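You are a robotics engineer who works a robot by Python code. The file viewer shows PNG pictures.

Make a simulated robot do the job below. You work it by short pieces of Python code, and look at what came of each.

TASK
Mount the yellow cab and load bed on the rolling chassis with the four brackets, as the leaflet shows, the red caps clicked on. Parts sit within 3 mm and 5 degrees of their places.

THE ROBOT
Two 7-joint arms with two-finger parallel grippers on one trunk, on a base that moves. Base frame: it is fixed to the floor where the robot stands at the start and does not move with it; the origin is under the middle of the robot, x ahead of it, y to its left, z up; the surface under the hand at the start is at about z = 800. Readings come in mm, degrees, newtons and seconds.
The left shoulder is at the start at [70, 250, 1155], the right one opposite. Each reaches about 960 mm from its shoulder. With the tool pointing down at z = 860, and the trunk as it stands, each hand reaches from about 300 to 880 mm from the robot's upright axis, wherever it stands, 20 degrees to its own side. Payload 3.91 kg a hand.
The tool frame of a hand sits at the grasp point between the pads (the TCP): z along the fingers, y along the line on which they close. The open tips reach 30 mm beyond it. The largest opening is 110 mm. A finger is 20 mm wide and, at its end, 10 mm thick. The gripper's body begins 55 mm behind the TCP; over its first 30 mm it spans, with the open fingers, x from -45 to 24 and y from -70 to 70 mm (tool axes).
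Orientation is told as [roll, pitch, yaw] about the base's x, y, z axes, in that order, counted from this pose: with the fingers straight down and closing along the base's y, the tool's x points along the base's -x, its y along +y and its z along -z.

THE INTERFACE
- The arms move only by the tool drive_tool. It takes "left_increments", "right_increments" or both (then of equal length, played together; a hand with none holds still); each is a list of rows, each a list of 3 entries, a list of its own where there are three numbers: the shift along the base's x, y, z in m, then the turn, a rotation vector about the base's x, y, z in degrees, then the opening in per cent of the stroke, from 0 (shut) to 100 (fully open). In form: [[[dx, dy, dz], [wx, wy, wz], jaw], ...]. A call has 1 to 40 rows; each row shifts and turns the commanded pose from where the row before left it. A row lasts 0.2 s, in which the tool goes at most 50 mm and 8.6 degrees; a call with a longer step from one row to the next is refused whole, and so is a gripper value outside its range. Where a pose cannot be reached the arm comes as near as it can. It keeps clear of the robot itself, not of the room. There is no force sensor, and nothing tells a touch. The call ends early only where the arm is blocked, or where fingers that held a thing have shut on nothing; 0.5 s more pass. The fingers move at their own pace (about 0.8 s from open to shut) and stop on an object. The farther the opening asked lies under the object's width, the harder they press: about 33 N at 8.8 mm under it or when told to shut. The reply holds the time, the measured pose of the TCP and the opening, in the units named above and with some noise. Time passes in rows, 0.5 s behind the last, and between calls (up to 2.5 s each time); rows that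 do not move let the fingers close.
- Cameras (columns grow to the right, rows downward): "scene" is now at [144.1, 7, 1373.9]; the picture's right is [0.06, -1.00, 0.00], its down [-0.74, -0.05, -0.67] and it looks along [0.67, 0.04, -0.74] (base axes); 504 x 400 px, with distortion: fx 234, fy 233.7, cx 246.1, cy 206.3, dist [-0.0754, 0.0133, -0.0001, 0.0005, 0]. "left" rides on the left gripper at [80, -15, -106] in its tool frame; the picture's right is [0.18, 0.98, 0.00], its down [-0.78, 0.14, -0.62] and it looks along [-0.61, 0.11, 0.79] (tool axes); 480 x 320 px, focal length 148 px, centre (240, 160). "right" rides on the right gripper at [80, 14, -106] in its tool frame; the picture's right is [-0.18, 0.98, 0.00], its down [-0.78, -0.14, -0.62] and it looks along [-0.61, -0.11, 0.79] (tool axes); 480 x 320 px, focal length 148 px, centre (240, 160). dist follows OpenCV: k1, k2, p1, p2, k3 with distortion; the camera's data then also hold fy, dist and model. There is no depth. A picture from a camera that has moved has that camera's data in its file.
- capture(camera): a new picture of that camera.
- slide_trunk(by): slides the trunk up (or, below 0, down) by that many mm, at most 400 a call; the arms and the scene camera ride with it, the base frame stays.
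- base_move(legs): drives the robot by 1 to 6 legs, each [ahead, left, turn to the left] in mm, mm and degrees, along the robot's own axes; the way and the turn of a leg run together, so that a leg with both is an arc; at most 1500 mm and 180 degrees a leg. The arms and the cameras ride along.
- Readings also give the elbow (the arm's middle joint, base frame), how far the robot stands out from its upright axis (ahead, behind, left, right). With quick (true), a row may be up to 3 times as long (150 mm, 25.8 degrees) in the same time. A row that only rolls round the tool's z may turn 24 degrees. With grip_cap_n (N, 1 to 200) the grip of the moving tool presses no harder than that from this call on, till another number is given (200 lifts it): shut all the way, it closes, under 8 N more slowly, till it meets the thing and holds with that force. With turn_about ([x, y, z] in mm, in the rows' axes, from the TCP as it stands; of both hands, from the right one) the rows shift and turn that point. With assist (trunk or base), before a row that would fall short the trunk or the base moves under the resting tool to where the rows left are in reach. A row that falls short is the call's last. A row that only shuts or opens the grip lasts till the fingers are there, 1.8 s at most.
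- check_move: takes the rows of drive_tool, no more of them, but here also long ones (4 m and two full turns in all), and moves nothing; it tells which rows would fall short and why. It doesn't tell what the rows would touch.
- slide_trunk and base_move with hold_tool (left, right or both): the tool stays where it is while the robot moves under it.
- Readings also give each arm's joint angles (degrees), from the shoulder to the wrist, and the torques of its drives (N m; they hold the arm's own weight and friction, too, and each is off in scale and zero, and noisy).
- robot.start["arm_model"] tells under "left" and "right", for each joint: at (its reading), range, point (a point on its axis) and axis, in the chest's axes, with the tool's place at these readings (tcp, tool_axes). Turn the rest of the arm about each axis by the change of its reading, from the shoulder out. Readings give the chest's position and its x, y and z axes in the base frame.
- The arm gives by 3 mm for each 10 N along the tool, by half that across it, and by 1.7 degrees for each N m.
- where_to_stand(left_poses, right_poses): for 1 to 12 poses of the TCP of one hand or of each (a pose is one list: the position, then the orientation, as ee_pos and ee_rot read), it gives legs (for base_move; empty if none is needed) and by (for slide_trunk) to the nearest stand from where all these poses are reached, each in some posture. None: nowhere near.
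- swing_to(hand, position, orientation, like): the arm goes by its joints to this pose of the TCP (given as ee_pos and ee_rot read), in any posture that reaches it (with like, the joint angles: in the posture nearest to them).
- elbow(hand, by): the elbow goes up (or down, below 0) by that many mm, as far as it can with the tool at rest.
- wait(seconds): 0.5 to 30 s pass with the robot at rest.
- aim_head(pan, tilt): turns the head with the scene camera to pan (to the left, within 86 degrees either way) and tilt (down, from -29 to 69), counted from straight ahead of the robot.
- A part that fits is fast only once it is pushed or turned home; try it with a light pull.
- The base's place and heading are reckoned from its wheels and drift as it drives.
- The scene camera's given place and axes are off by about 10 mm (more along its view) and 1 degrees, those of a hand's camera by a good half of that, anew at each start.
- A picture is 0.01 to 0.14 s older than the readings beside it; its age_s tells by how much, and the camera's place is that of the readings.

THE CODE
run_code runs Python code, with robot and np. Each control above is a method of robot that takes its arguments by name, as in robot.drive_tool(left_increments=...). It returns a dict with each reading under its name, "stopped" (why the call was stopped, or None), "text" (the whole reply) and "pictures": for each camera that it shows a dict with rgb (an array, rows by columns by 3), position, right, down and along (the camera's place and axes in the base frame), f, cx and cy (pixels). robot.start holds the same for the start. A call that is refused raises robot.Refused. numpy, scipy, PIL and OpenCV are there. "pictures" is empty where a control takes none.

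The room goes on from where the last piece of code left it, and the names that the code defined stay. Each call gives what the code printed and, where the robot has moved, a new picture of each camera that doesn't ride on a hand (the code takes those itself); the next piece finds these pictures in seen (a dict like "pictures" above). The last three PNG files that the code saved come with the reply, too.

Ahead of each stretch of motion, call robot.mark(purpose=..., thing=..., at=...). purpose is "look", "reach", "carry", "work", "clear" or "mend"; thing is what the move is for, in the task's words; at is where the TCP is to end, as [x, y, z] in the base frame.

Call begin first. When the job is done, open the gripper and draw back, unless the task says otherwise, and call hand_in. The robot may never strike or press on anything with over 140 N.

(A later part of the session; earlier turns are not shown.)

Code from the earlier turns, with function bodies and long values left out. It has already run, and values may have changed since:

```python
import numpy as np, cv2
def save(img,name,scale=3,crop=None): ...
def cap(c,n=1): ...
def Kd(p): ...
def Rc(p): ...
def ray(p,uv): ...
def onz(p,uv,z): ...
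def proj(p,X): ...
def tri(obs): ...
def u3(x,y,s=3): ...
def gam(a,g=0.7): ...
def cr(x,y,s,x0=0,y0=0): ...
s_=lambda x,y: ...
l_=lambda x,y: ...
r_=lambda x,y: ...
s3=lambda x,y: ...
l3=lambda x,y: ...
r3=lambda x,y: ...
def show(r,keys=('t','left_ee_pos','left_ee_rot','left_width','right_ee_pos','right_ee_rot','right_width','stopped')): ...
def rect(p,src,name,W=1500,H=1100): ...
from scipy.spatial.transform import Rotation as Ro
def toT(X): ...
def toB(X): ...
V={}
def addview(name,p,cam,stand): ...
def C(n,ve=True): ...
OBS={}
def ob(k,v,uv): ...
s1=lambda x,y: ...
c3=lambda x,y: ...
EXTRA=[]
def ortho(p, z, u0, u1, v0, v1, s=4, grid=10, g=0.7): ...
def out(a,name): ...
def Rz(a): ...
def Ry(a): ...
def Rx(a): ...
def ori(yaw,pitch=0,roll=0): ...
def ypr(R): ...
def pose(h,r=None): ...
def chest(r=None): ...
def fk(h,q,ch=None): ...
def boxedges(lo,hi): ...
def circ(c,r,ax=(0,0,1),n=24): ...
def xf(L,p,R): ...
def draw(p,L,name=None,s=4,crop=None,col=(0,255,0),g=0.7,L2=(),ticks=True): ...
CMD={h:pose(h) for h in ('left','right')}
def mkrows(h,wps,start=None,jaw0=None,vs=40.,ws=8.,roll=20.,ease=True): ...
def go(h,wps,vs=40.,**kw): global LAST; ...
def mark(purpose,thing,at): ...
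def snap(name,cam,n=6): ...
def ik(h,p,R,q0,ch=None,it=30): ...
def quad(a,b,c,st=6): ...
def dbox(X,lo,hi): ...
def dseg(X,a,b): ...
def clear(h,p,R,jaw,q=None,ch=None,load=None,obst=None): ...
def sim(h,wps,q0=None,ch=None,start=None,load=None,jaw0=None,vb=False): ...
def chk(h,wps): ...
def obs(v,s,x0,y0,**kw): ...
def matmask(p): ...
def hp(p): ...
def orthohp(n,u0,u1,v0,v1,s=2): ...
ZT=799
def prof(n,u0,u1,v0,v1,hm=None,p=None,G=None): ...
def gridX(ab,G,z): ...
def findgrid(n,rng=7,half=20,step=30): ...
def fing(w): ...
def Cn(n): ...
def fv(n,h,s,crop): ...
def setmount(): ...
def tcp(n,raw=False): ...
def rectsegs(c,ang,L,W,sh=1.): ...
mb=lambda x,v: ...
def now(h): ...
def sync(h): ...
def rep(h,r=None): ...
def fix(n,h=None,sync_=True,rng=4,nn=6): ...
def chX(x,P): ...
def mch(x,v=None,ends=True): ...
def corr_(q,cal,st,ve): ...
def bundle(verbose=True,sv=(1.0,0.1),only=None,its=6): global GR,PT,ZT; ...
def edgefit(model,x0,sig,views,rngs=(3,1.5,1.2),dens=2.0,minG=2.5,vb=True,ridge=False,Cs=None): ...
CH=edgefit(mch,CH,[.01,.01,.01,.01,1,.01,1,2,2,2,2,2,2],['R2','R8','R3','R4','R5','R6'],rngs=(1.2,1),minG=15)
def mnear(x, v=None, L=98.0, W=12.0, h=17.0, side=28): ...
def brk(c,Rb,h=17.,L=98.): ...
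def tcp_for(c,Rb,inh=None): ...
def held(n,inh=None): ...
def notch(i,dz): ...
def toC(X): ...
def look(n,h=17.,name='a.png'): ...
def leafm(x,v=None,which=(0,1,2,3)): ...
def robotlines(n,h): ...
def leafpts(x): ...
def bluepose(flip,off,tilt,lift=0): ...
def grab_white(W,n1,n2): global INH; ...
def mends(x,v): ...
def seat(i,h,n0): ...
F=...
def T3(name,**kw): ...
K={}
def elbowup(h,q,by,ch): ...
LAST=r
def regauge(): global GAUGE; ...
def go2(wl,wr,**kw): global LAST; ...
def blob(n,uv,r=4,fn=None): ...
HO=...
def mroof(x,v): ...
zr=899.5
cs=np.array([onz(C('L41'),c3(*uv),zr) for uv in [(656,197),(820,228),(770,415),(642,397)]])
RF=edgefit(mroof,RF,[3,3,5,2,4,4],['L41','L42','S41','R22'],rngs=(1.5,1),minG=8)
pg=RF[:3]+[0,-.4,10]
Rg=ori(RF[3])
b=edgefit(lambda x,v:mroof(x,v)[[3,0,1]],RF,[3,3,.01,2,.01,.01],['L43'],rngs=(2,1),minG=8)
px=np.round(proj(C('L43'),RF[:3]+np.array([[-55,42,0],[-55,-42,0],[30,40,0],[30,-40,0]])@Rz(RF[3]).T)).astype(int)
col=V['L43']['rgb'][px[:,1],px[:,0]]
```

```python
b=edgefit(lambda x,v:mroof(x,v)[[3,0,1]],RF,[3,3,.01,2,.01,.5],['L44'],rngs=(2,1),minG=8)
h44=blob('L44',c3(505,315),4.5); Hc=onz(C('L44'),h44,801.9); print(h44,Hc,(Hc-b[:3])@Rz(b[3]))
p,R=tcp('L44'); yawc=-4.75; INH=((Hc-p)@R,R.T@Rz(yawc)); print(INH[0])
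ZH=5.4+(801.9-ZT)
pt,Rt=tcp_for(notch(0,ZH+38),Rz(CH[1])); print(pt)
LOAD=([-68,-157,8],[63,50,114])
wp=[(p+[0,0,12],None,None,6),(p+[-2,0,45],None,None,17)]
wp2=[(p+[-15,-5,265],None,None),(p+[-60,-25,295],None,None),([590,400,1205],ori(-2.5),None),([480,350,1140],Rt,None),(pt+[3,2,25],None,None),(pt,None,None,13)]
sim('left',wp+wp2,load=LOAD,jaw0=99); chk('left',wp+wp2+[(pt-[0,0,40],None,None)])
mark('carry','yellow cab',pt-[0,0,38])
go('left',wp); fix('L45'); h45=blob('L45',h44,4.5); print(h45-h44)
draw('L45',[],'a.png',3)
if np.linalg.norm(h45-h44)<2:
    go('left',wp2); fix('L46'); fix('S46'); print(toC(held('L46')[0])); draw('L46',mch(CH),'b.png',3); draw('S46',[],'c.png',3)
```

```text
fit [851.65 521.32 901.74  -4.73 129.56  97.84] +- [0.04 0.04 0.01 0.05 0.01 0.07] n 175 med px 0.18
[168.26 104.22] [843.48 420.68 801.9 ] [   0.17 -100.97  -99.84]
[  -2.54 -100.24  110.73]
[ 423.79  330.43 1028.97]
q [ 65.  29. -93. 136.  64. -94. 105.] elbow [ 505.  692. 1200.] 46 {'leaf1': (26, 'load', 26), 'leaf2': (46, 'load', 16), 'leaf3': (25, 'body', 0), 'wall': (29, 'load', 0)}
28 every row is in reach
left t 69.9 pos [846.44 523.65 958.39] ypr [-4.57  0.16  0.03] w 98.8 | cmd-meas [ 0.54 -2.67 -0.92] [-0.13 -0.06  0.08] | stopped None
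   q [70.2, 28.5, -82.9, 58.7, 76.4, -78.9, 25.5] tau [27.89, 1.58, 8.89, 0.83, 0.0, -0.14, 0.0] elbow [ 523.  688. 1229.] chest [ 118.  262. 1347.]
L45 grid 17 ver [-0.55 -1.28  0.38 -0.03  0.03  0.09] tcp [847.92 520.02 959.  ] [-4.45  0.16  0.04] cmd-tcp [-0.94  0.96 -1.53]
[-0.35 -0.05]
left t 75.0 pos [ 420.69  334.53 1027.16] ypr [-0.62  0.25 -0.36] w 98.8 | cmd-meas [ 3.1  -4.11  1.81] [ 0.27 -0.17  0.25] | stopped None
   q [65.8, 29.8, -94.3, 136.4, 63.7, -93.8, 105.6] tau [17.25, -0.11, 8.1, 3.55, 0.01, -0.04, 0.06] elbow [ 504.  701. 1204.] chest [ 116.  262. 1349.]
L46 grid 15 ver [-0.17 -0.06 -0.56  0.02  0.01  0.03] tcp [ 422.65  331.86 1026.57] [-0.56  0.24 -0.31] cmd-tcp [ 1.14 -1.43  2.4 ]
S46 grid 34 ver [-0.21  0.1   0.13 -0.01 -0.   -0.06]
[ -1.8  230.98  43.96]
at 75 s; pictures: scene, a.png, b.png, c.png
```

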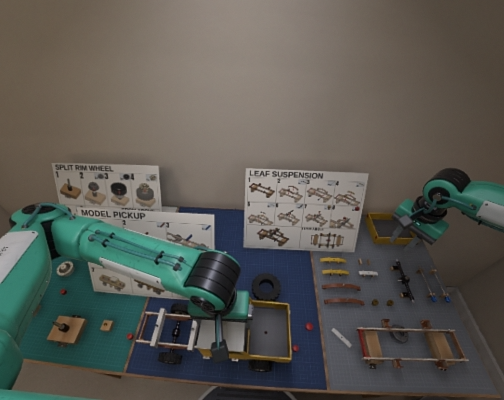

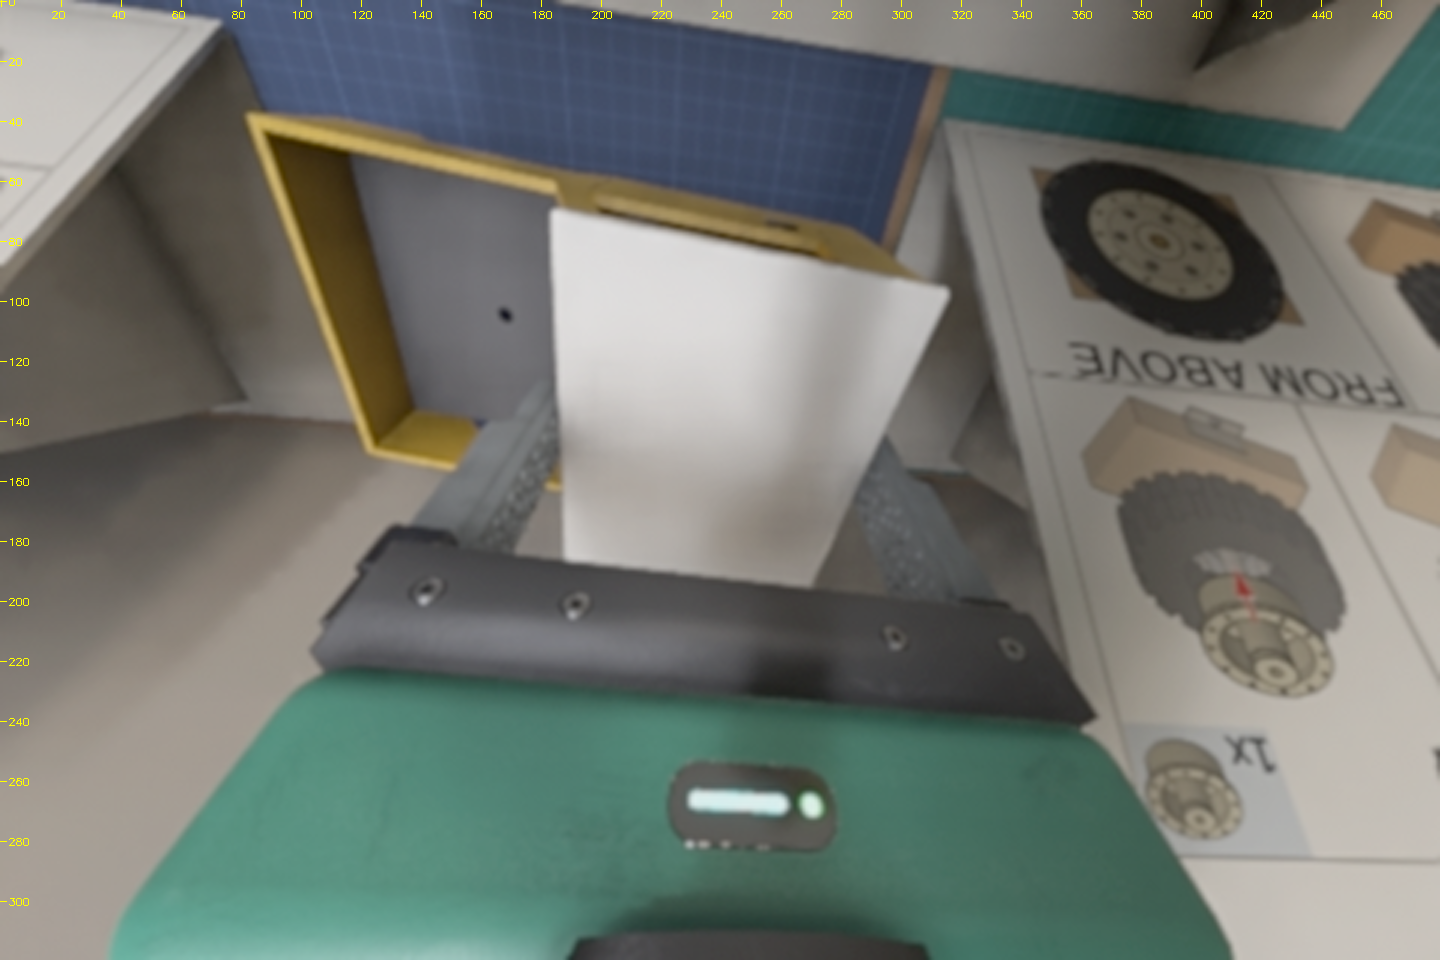

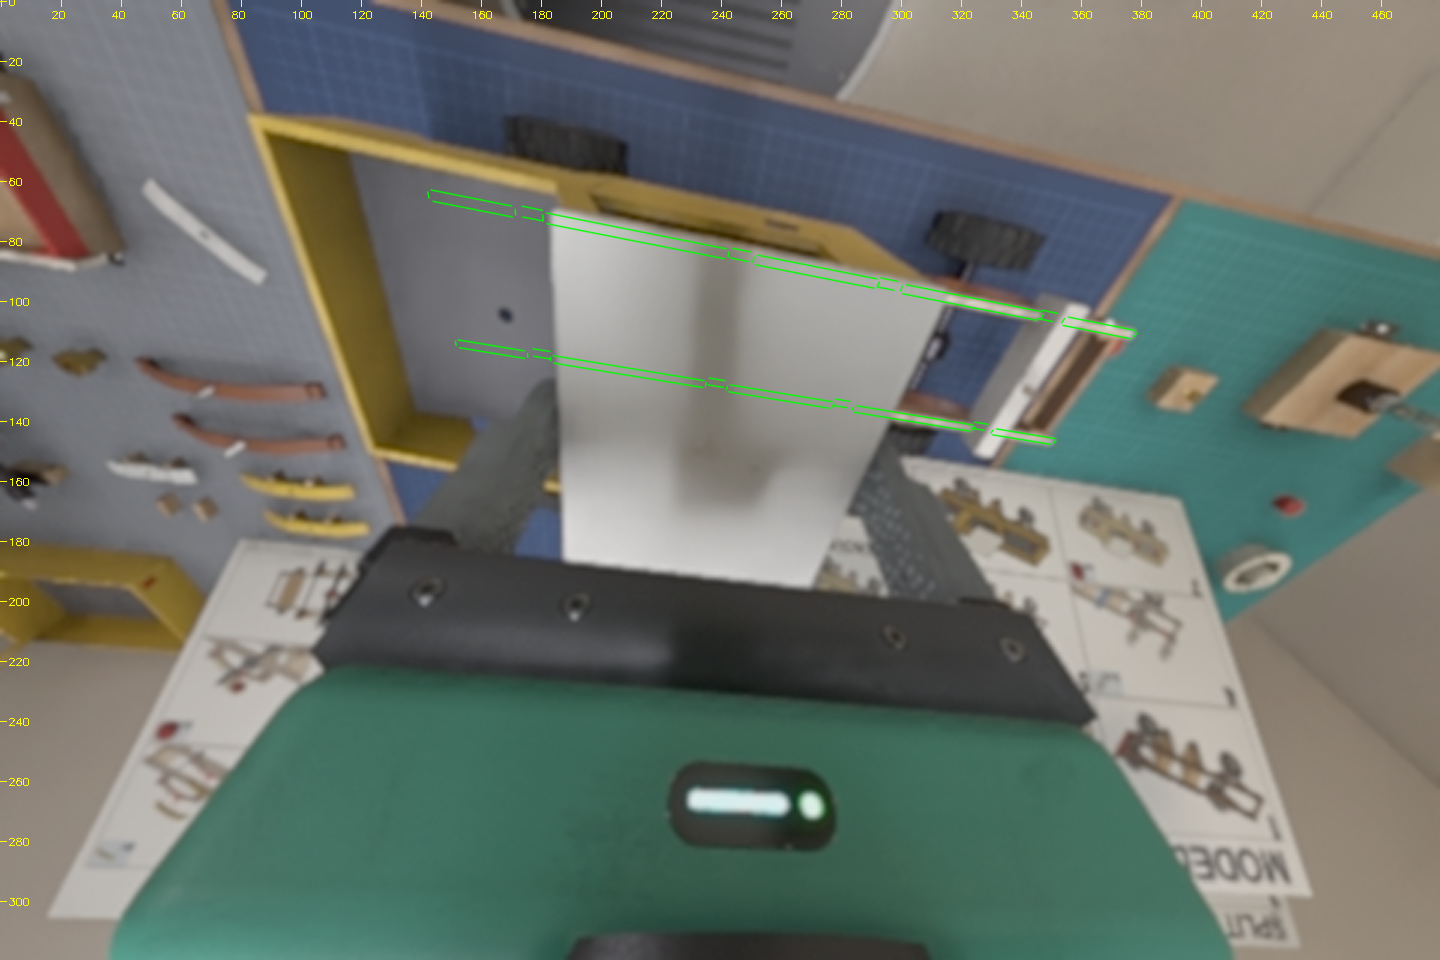

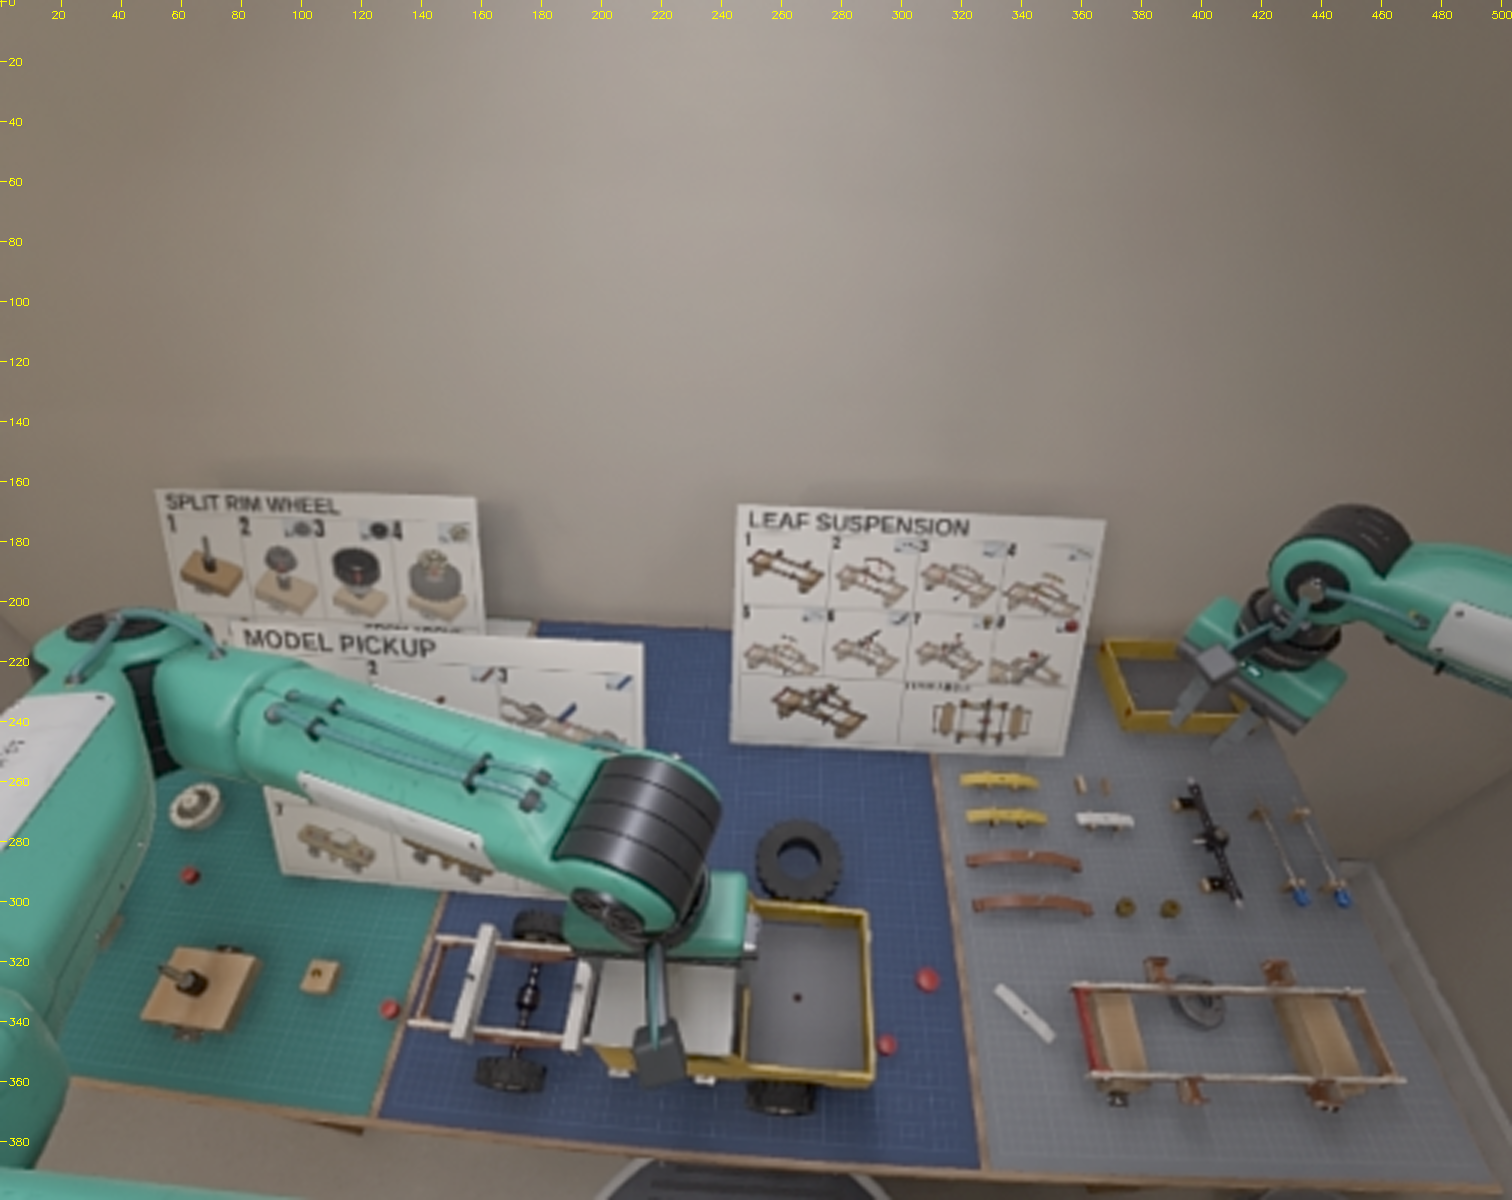

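```python
dark=lambda a:-a.mean(2)
print('hole px',blob('L45',h44,4.5,dark),blob('L46',h44,4.5,dark))
X,e=tri([(C('L46'),blob('L46',h44,4.5,dark)),(C('S46'),blob('S46',c3(798,997),3,dark))]); print('hole tri',toC(X),e)
def pin(c,h,r=2.5): return [circ(c,r),circ(c+[0,0,h-2],r),[c+[0,0,h]]]
def tile(n,c,L,half=16,s=12):
    uv=np.round(proj(C(n),c)).astype(int); Hh,Ww=V[n]['rgb'].shape[:2]
    x0=int(np.clip(uv[0]-half,0,Ww-2*half));y0=int(np.clip(uv[1]-half,0,Hh-2*half))
    a=draw(n,L,None,s,(x0,y0,x0+2*half,y0+2*half)); cv2.putText(a,n,(40,a.shape[0]-8),0,.6,(0,255,255),1); return a
for i,hh,vs in ((0,5.4,['R13','R17','R21','R22','R23']),(1,5.4,['R21','R37','R25','R29','R33']),(2,13.8,['R37','R40']),(3,13.8,['R29','R33','R37'])):
    b=edgefit(lambda x,v:mb(x,v),np.r_[notch(i,hh),CH[1],98.3,12.3],[2,2,1,1,.2,.3],vs,rngs=(1.2,1),minG=6,vb=False); print(i,toC(b[:3]),b[3:])
c0=notch(0,5.4);c1=notch(1,5.4);c3_=notch(3,13.8)
out(np.vstack([np.hstack([tile(n,c0+[0,0,6],pin(c0,12)) for n in ['R22','R21','R13','R33']]),np.hstack([tile(n,c1+[-25,0,6],pin(c1+[-25,0.27,0],9)) for n in ['R21','R33','R36','R37']]),np.hstack([tile(n,c3_+[0,0,6],pin(c3_,12)) for n in ['R29','R36','R37']]+[tile('L45',held('L45')[0],[circ(held('L45')[0],3.5),circ(held('L45')[0]-[0,0,2.6],3.5)],8,24)])]),'a.png')
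```

```text
hole px [168.04 104.54] [168.06 104.56]
hole tri [ -1.39 230.81  44.37] [array([0., 0.]), array([0., 0.])]
0 [ -0.27 229.97   5.67] [-0.75 98.43 12.27]
1 [  0.52 339.53   5.14] [-1.03 98.38 12.16]
2 [ -0.3  423.74  13.37] [-0.92 98.47 13.18]
3 [  0.21 523.93  13.68] [-0.74 98.47 12.79]
at 75 s; pictures: a.png
```

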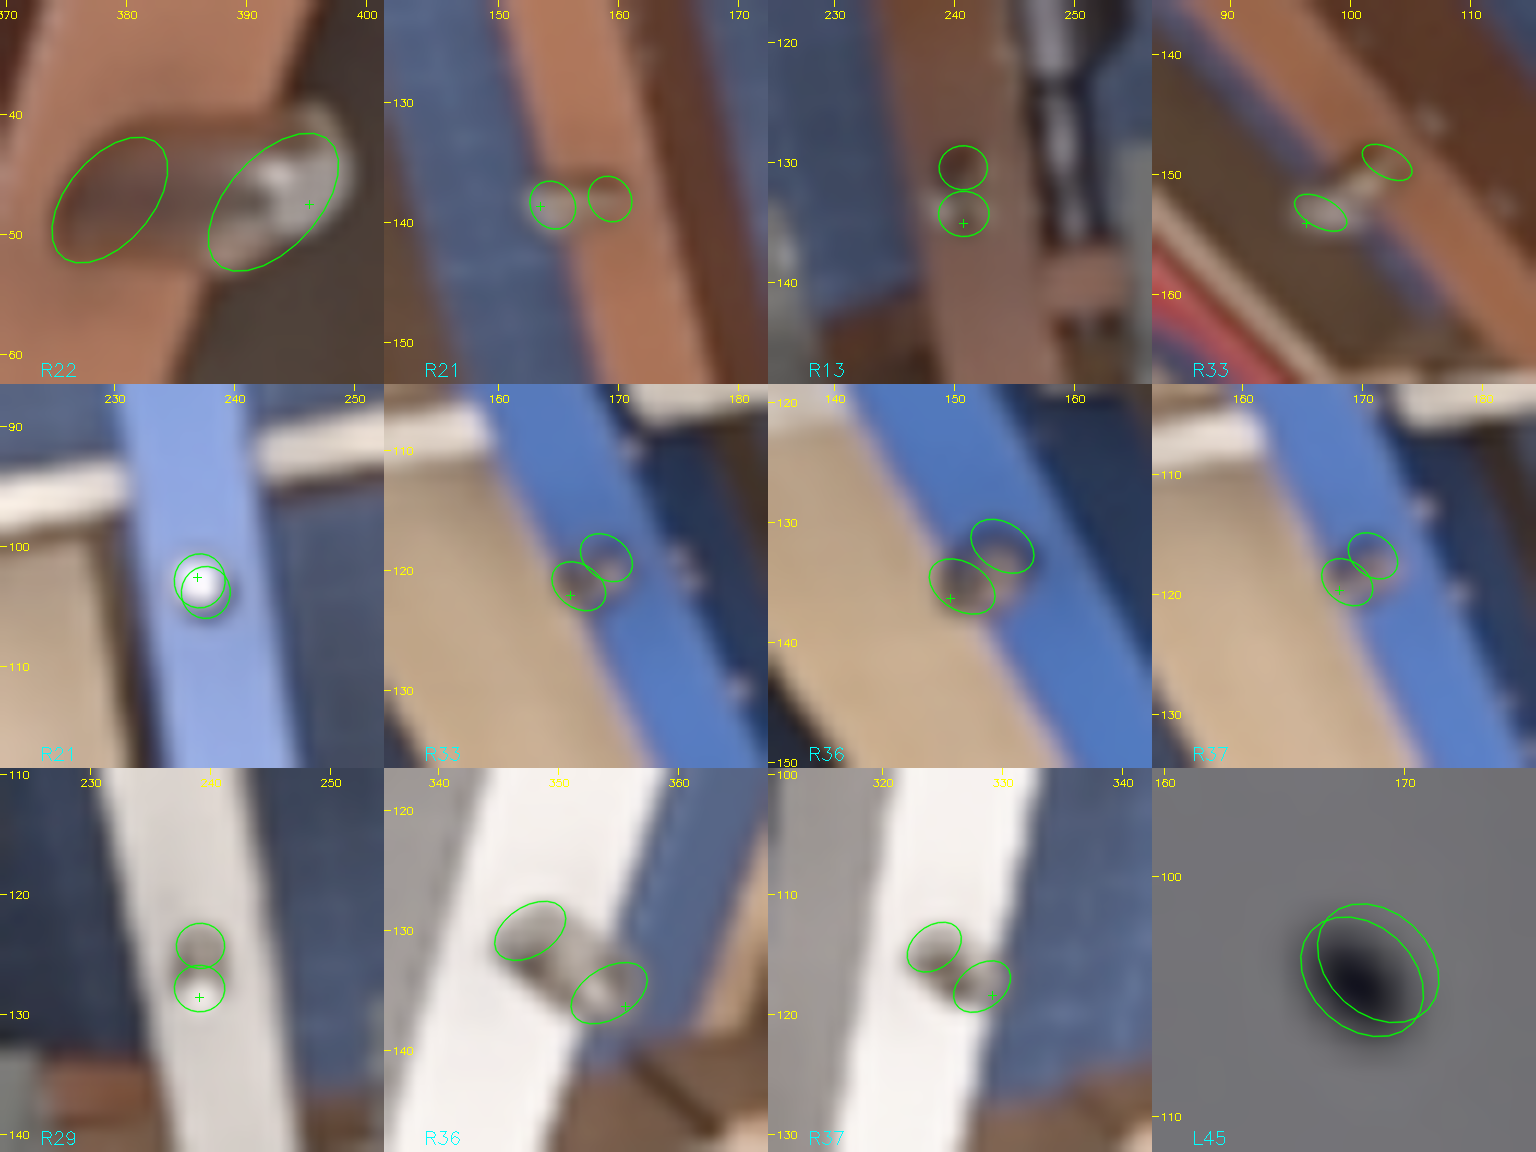

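```python
p,R=tcp('L46'); INH=((X-[0,0,.2]-p)@R,INH[1])
Rcab=Rz(CH[1]-.3)
def cabT(dz): return tcp_for(chX(CH,[-.2,229.97-380,ZH+dz]),Rcab)
def cablook(k):
    n=f'L{k}'; s=f'S{k}'; fix(n); fix(s); c,Rb=held(n)
    print('held',toC(c)-[0,0,ZH],Ro.from_matrix(Rz(-CH[1])@Rb).as_euler('xyz',degrees=True),'rear',toC(c+Rb@[0,109.5,0])-[0,0,ZH])
    try:
        X,e=tri([(C(n),blob(n,h44,4.5,dark)),(C(s),blob(s,proj(C(s),c),3,dark))]); print('hole tri',toC(X)-[0,0,ZH],e)
    except Exception as ex: print(ex)
    edgefit(lambda x,v:mch(np.r_[x[0],CH[1:4],0,CH[5:]],v,False)[::2][[6,8,15,17]],[CH[0]],[3],[n],rngs=(1.5,1.2),minG=130,ridge=True); print(CH[0])
    Lr=xf(rectsegs([0,101.1,99.9],0,129.6,98),c,Rb)
    out(np.hstack([draw(n,Lr,None,4,(70,25,330,200)),np.vstack([tile(n,c,[],7,25),tile(s,c,[],7,25)])]),'a.png')
go('left',[(*cabT(22),None,15),(*cabT(15),None,4)])
cablook(47)
```

```text
left t 76.0 pos [ 422.45  333.2  1005.99] ypr [-0.51 -0.28 -0.05] w 98.8 | cmd-meas [ 1.26 -2.61 -0.23] [-0.04  0.37 -0.16] | stopped None
   q [64.0, 29.6, -96.2, 134.7, 60.2, -92.6, 104.7] tau [16.54, 0.02, 7.96, 4.45, 0.03, -0.03, 0.1] elbow [ 501.  698. 1189.] chest [ 116.  262. 1349.]
L47 grid 15 ver [-0.47 -0.78 -0.33 -0.1   0.03 -0.09] tcp [ 424.11  329.44 1005.58] [-0.57 -0.28 -0.12] cmd-tcp [-0.4   1.16  0.18]
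S47 grid 35 ver [-0.23  0.05  0.13 -0.01 -0.   -0.06]
held [  1.1  228.77  14.88] [-0.02 -0.37 -0.2 ] rear [  1.48 338.27  14.84]
hole tri [  2.61 227.68  12.21] [array([0.1, 0.2]), array([0. , 0.1])]
fit [427.15] +- [0.07] n 54 med px 0.05
427.1532244946339
at 76 s; pictures: scene, a.png
```

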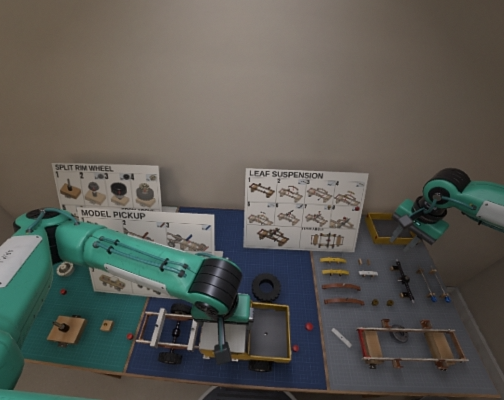

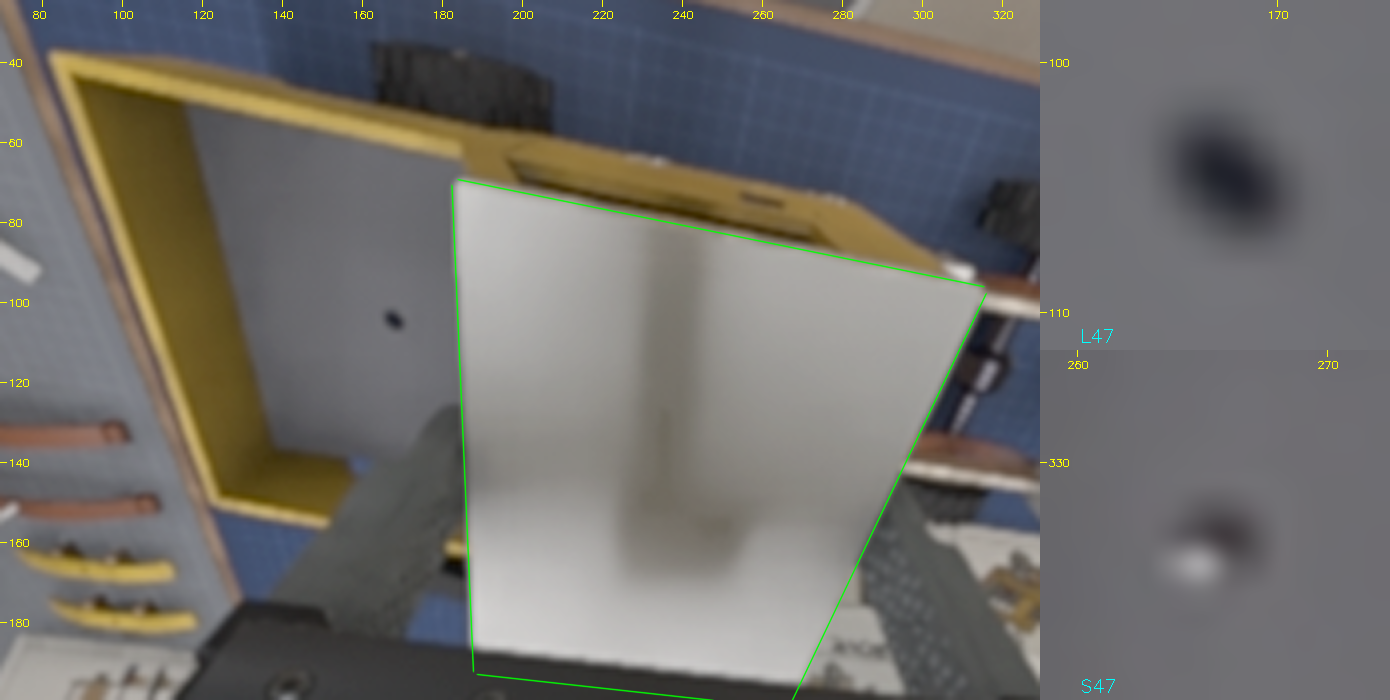

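```python
def nudge(h,n,target,Rt,frac=.5):
    c,Rb=held(n); dR=Ro.from_rotvec(frac*Ro.from_matrix(Rt@Rb.T).as_rotvec()).as_matrix()
    return tcp_for(target,dR@Rb)
tg=lambda dz:chX(CH,[-.2,229.97-380,ZH+dz])
go('left',[(*nudge('left','L47',tg(13.8),Rcab),None),(*nudge('left','L47',tg(10),Rcab),None,2)])
cablook(48)
```

```text
left t 76.9 pos [ 422.8   333.13 1000.73] ypr [-0.73 -0.31 -0.03] w 98.8 | cmd-meas [ 0.47 -2.51 -0.01] [-0.07  0.22  0.11] | stopped None
   q [63.5, 29.8, -96.7, 134.4, 59.4, -92.3, 104.4] tau [15.97, 0.9, 7.68, 4.52, -0.05, 0.07, 0.06] elbow [ 497.  696. 1186.] chest [ 116.  262. 1349.]
L48 grid 15 ver [-1.01 -0.4  -0.15 -0.07  0.05  0.12] tcp [ 423.84  330.1  1000.49] [-0.58 -0.29 -0.07] cmd-tcp [-0.58  0.52  0.24]
S48 grid 36 ver [-0.18  0.11  0.1  -0.01 -0.   -0.06]
held [  0.83 229.53   9.7 ] [ 0.03 -0.38 -0.21] rear [  1.22 339.03   9.75]
hole tri [  2.97 229.13   8.87] [array([0.2, 0.5]), array([0.1, 0.3])]
fit [427.21] +- [0.07] n 53 med px 0.09
427.1532244946339
at 77 s; pictures: scene, a.png
```

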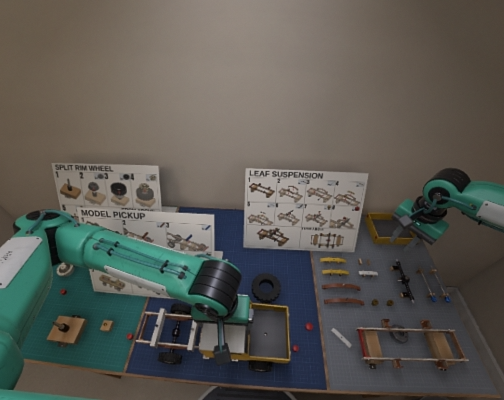

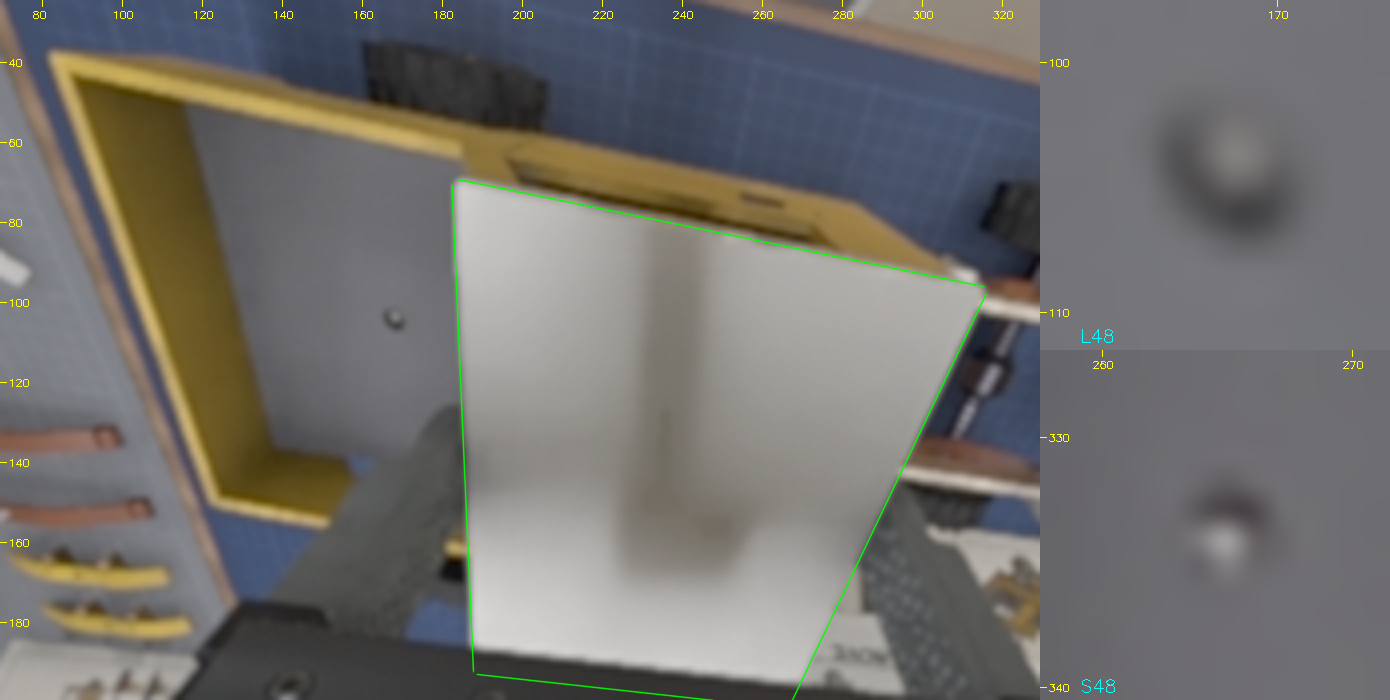

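```python
mark('work','yellow cab',cabT(0)[0])
go('left',[(*nudge('left','L48',tg(9),Rcab,.2),None),(*nudge('left','L48',tg(4),Rcab,.2),None,2.5)])
cablook(49)
c=toC(held('L49')[0])
if c[2]-ZH<5:
    go('left',[(CMD['left'][0]-[0,0,c[2]-ZH+1.8],None,None,2.2)]); cablook(50)
```

```text
left t 77.9 pos [421.34 334.24 995.12] ypr [-0.59  0.35  0.03] w 98.8 | cmd-meas [ 1.66 -3.68 -0.34] [-0.11 -0.57 -0.01] | stopped None
   q [63.7, 29.9, -97.5, 134.0, 59.5, -91.4, 104.4] tau [16.53, 0.35, 7.62, 4.03, 0.05, 0.0, 0.11] elbow [ 499.  698. 1190.] chest [ 116.  262. 1350.]
L49 grid 16 ver [-0.82 -0.51  0.14 -0.1  -0.    0.04] tcp [422.69 330.92 995.23] [-0.52  0.33 -0.03] cmd-tcp [ 0.31 -0.36 -0.45]
S49 grid 37 ver [-0.25  0.03  0.32 -0.02 -0.01 -0.06]
held [ -1.43 230.41   4.36] [ 0.06  0.24 -0.15] rear [ -1.14 339.91   4.46]
hole tri [ -2.32 230.7    4.98] [array([-0.1, -0.3]), array([-0. , -0.1])]
fit [427.17] +- [0.07] n 54 med px 0.09
427.1532244946339
left t 78.8 pos [420.52 333.04 990.96] ypr [-0.55  0.08 -0.08] w 98.8 | cmd-meas [ 2.18 -2.12 -1.89] [0.05 0.24 0.03] | stopped None
   q [63.2, 30.1, -97.9, 133.8, 58.6, -91.0, 104.2] tau [15.84, 1.23, 6.33, 2.09, -0.26, -0.2, 0.1] elbow [ 494.  699. 1188.] chest [ 114.  261. 1348.]
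L50 grid 16 ver [-0.85  0.77  0.29 -0.13 -0.02  0.06] tcp [421.85 330.98 991.23] [-0.47  0.04 -0.18] cmd-tcp [ 0.84 -0.06 -2.16]
S50 grid 37 ver [-0.24  0.1   0.16 -0.01 -0.01 -0.07]
held [ -1.62 230.19   0.62] [-0.08 -0.04 -0.09] rear [ -1.44 339.69   0.46]
hole tri [ -1.27 229.49   0.08] [array([-0.2, -0.5]), array([-0.1, -0.3])]
fit [427.18] +- [0.07] n 56 med px 0.01
427.1532244946339
at 79 s; pictures: scene, a.png
```

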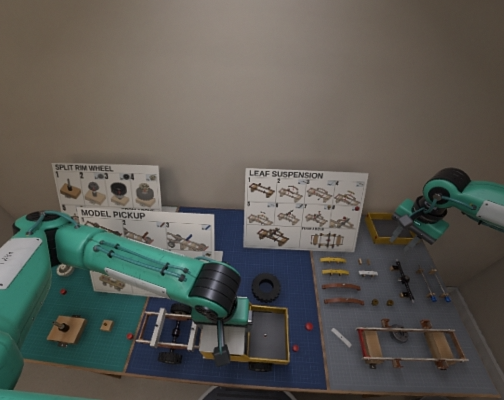

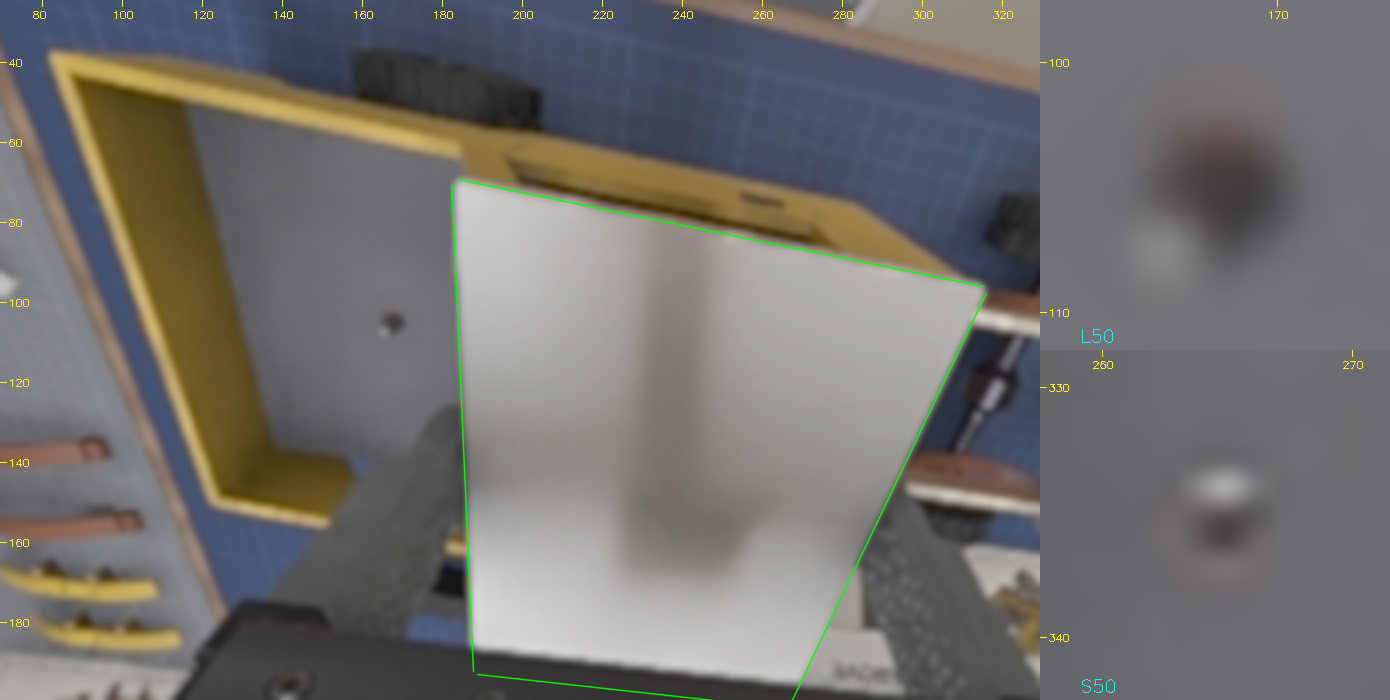

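```python
go('left',[(CMD['left'][0]+[1.0,0,2.3],None,None)]); cablook(51)
```

```text
left t 79.4 pos [421.71 334.43 992.17] ypr [-0.53  0.16 -0.03] w 98.8 | cmd-meas [ 1.14 -3.44  1.36] [-0.15 -0.11  0.06] | stopped None
   q [63.3, 30.0, -97.7, 133.7, 58.9, -91.1, 104.1] tau [16.67, -0.2, 7.7, 4.79, -0.03, -0.07, 0.09] elbow [ 494.  700. 1188.] chest [ 117.  263. 1348.]
L51 grid 16 ver [-0.43 -0.34 -0.36 -0.09 -0.    0.06] tcp [423.44 331.35 991.78] [-0.43  0.13 -0.08] cmd-tcp [-0.59 -0.37  1.75]
S51 grid 37 ver [-0.2   0.08  0.25 -0.01 -0.   -0.06]
held [ -0.15 230.75   1.01] [ 0.01  0.04 -0.06] rear [ -0.03 340.25   1.02]
hole tri [ -1.49 230.47   1.51] [array([-0.4, -0.8]), array([-0.2, -0.4])]
fit [427.2] +- [0.07] n 52 med px 0.00
427.1532244946339
at 79 s; pictures: scene, a.png
```

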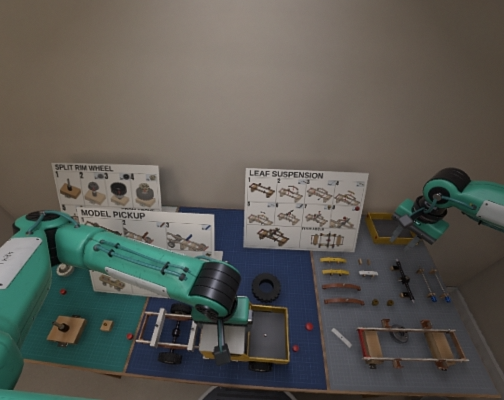

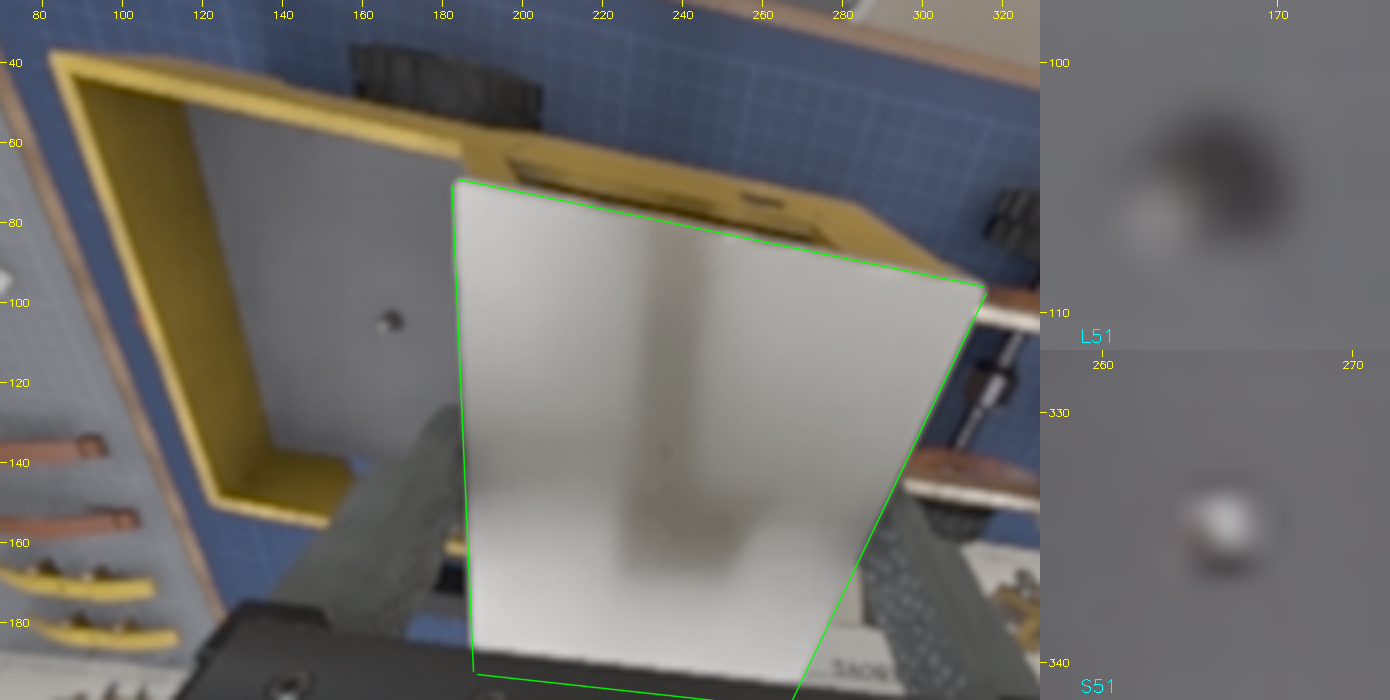

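```python
p=CMD['left'][0].copy()
mark('clear','yellow cab',p+[0,0,50])
go('left',[(p+[0,-.3,-1],None,None),(None,None,110),(p+[0,-.3,50],None,None,17)])
fix('L52'); fix('S52')
def roofcheck(views,sel=(0,1,2,3),sz=2):
    b=edgefit(lambda x,v:rectsegs(x[:3],x[3],x[4],x[5],2)[list(sel)],np.r_[chX(CH,[0,331.2-380,ZH+100.2]),CH[1],129.6,98.5],[3,3,sz,2,.1,.1],views,rngs=(2,1),minG=8,vb=False); print('roof',toC(b[:3])-[0,101.1,ZH+99.9],b[3]-CH[1]); return b
b=roofcheck(['L52'])
for k,o in dict(post=[('S1',(211,790)),('S40',(161,968)),('S0',(199,545)),('L1',(821,170))],screwdriver=[('S1',(33,694)),('S40',(10,885)),('S0',(124,455)),('L1',(1052,317))],capD=[('S1',(235,716)),('L1',(856,333)),('L40',(936,218)),('R29',(1413,363))],
   bedTN=[('S40',(1127,711)),('R30',(226,650)),('S1',(1267,556))],bedTF=[('S40',(1102,641)),('R41',(940,507)),('S1',(1228,491))],bedHF=[('S40',(1239,628)),('R30',(122,803)),('S1',(1375,478))],bedHN=[('S40',(1282,702)),('S1',(1434,540)),('R22',(167,833))]).items():
    X,e=tri([(C(v),c3(*uv)) for v,uv in o]); K[k]=X; print(k,X,[round(float(np.linalg.norm(a)),1) for a in e])
draw('L52',rectsegs(b[:3],b[3],b[4],b[5]),'a.png',3)
out(np.hstack([draw('S40',[],None,11,(360,195,432,255)),draw('R30',[],None,6,(0,180,120,290))]),'b.png')
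```

```text
left t 81.1 pos [ 421.35  334.27 1040.88] ypr [-0.6   0.16  0.01] w 110.2 | cmd-meas [ 2.09 -3.22  0.9 ] [-0.1  -0.03  0.16] | stopped None
   q [67.0, 29.5, -92.7, 137.2, 66.1, -95.1, 106.3] tau [16.4, 0.06, 7.58, 3.1, 0.06, -0.14, 0.03] elbow [ 506.  695. 1206.] chest [ 117.  263. 1348.]
L52 grid 16 ver [-0.21 -0.2  -0.06 -0.08 -0.    0.12] tcp [ 423.27  331.41 1040.79] [-0.45  0.14 -0.03] cmd-tcp [ 0.17 -0.36  0.99]
S52 grid 35 ver [-0.14  0.06  0.21 -0.01  0.   -0.06]
roof [ -0.44 230.77   0.59] -0.45288184304188583
post [411.64 827.74 882.04] [0.4, 0.4, 0.4, 0.7]
screwdriver [460.11 992.57 927.47] [0.5, 0.7, 0.4, 0.3]
capD [527.85 914.52 809.03] [0.5, 0.2, 0.3, 1.2]
bedTN [ 786.06 -189.18  847.36] [0.7, 1.5, 0.8]
bedTF [ 920.6  -204.02  835.69] [0.8, 0.9, 0.2]
bedHF [ 916.24 -378.22  874.01] [0.1, 0.7, 0.5]
bedHN [ 790.02 -375.39  877.99] [0.6, 0.2, 0.7]
at 81 s; pictures: scene, a.png, b.png
```

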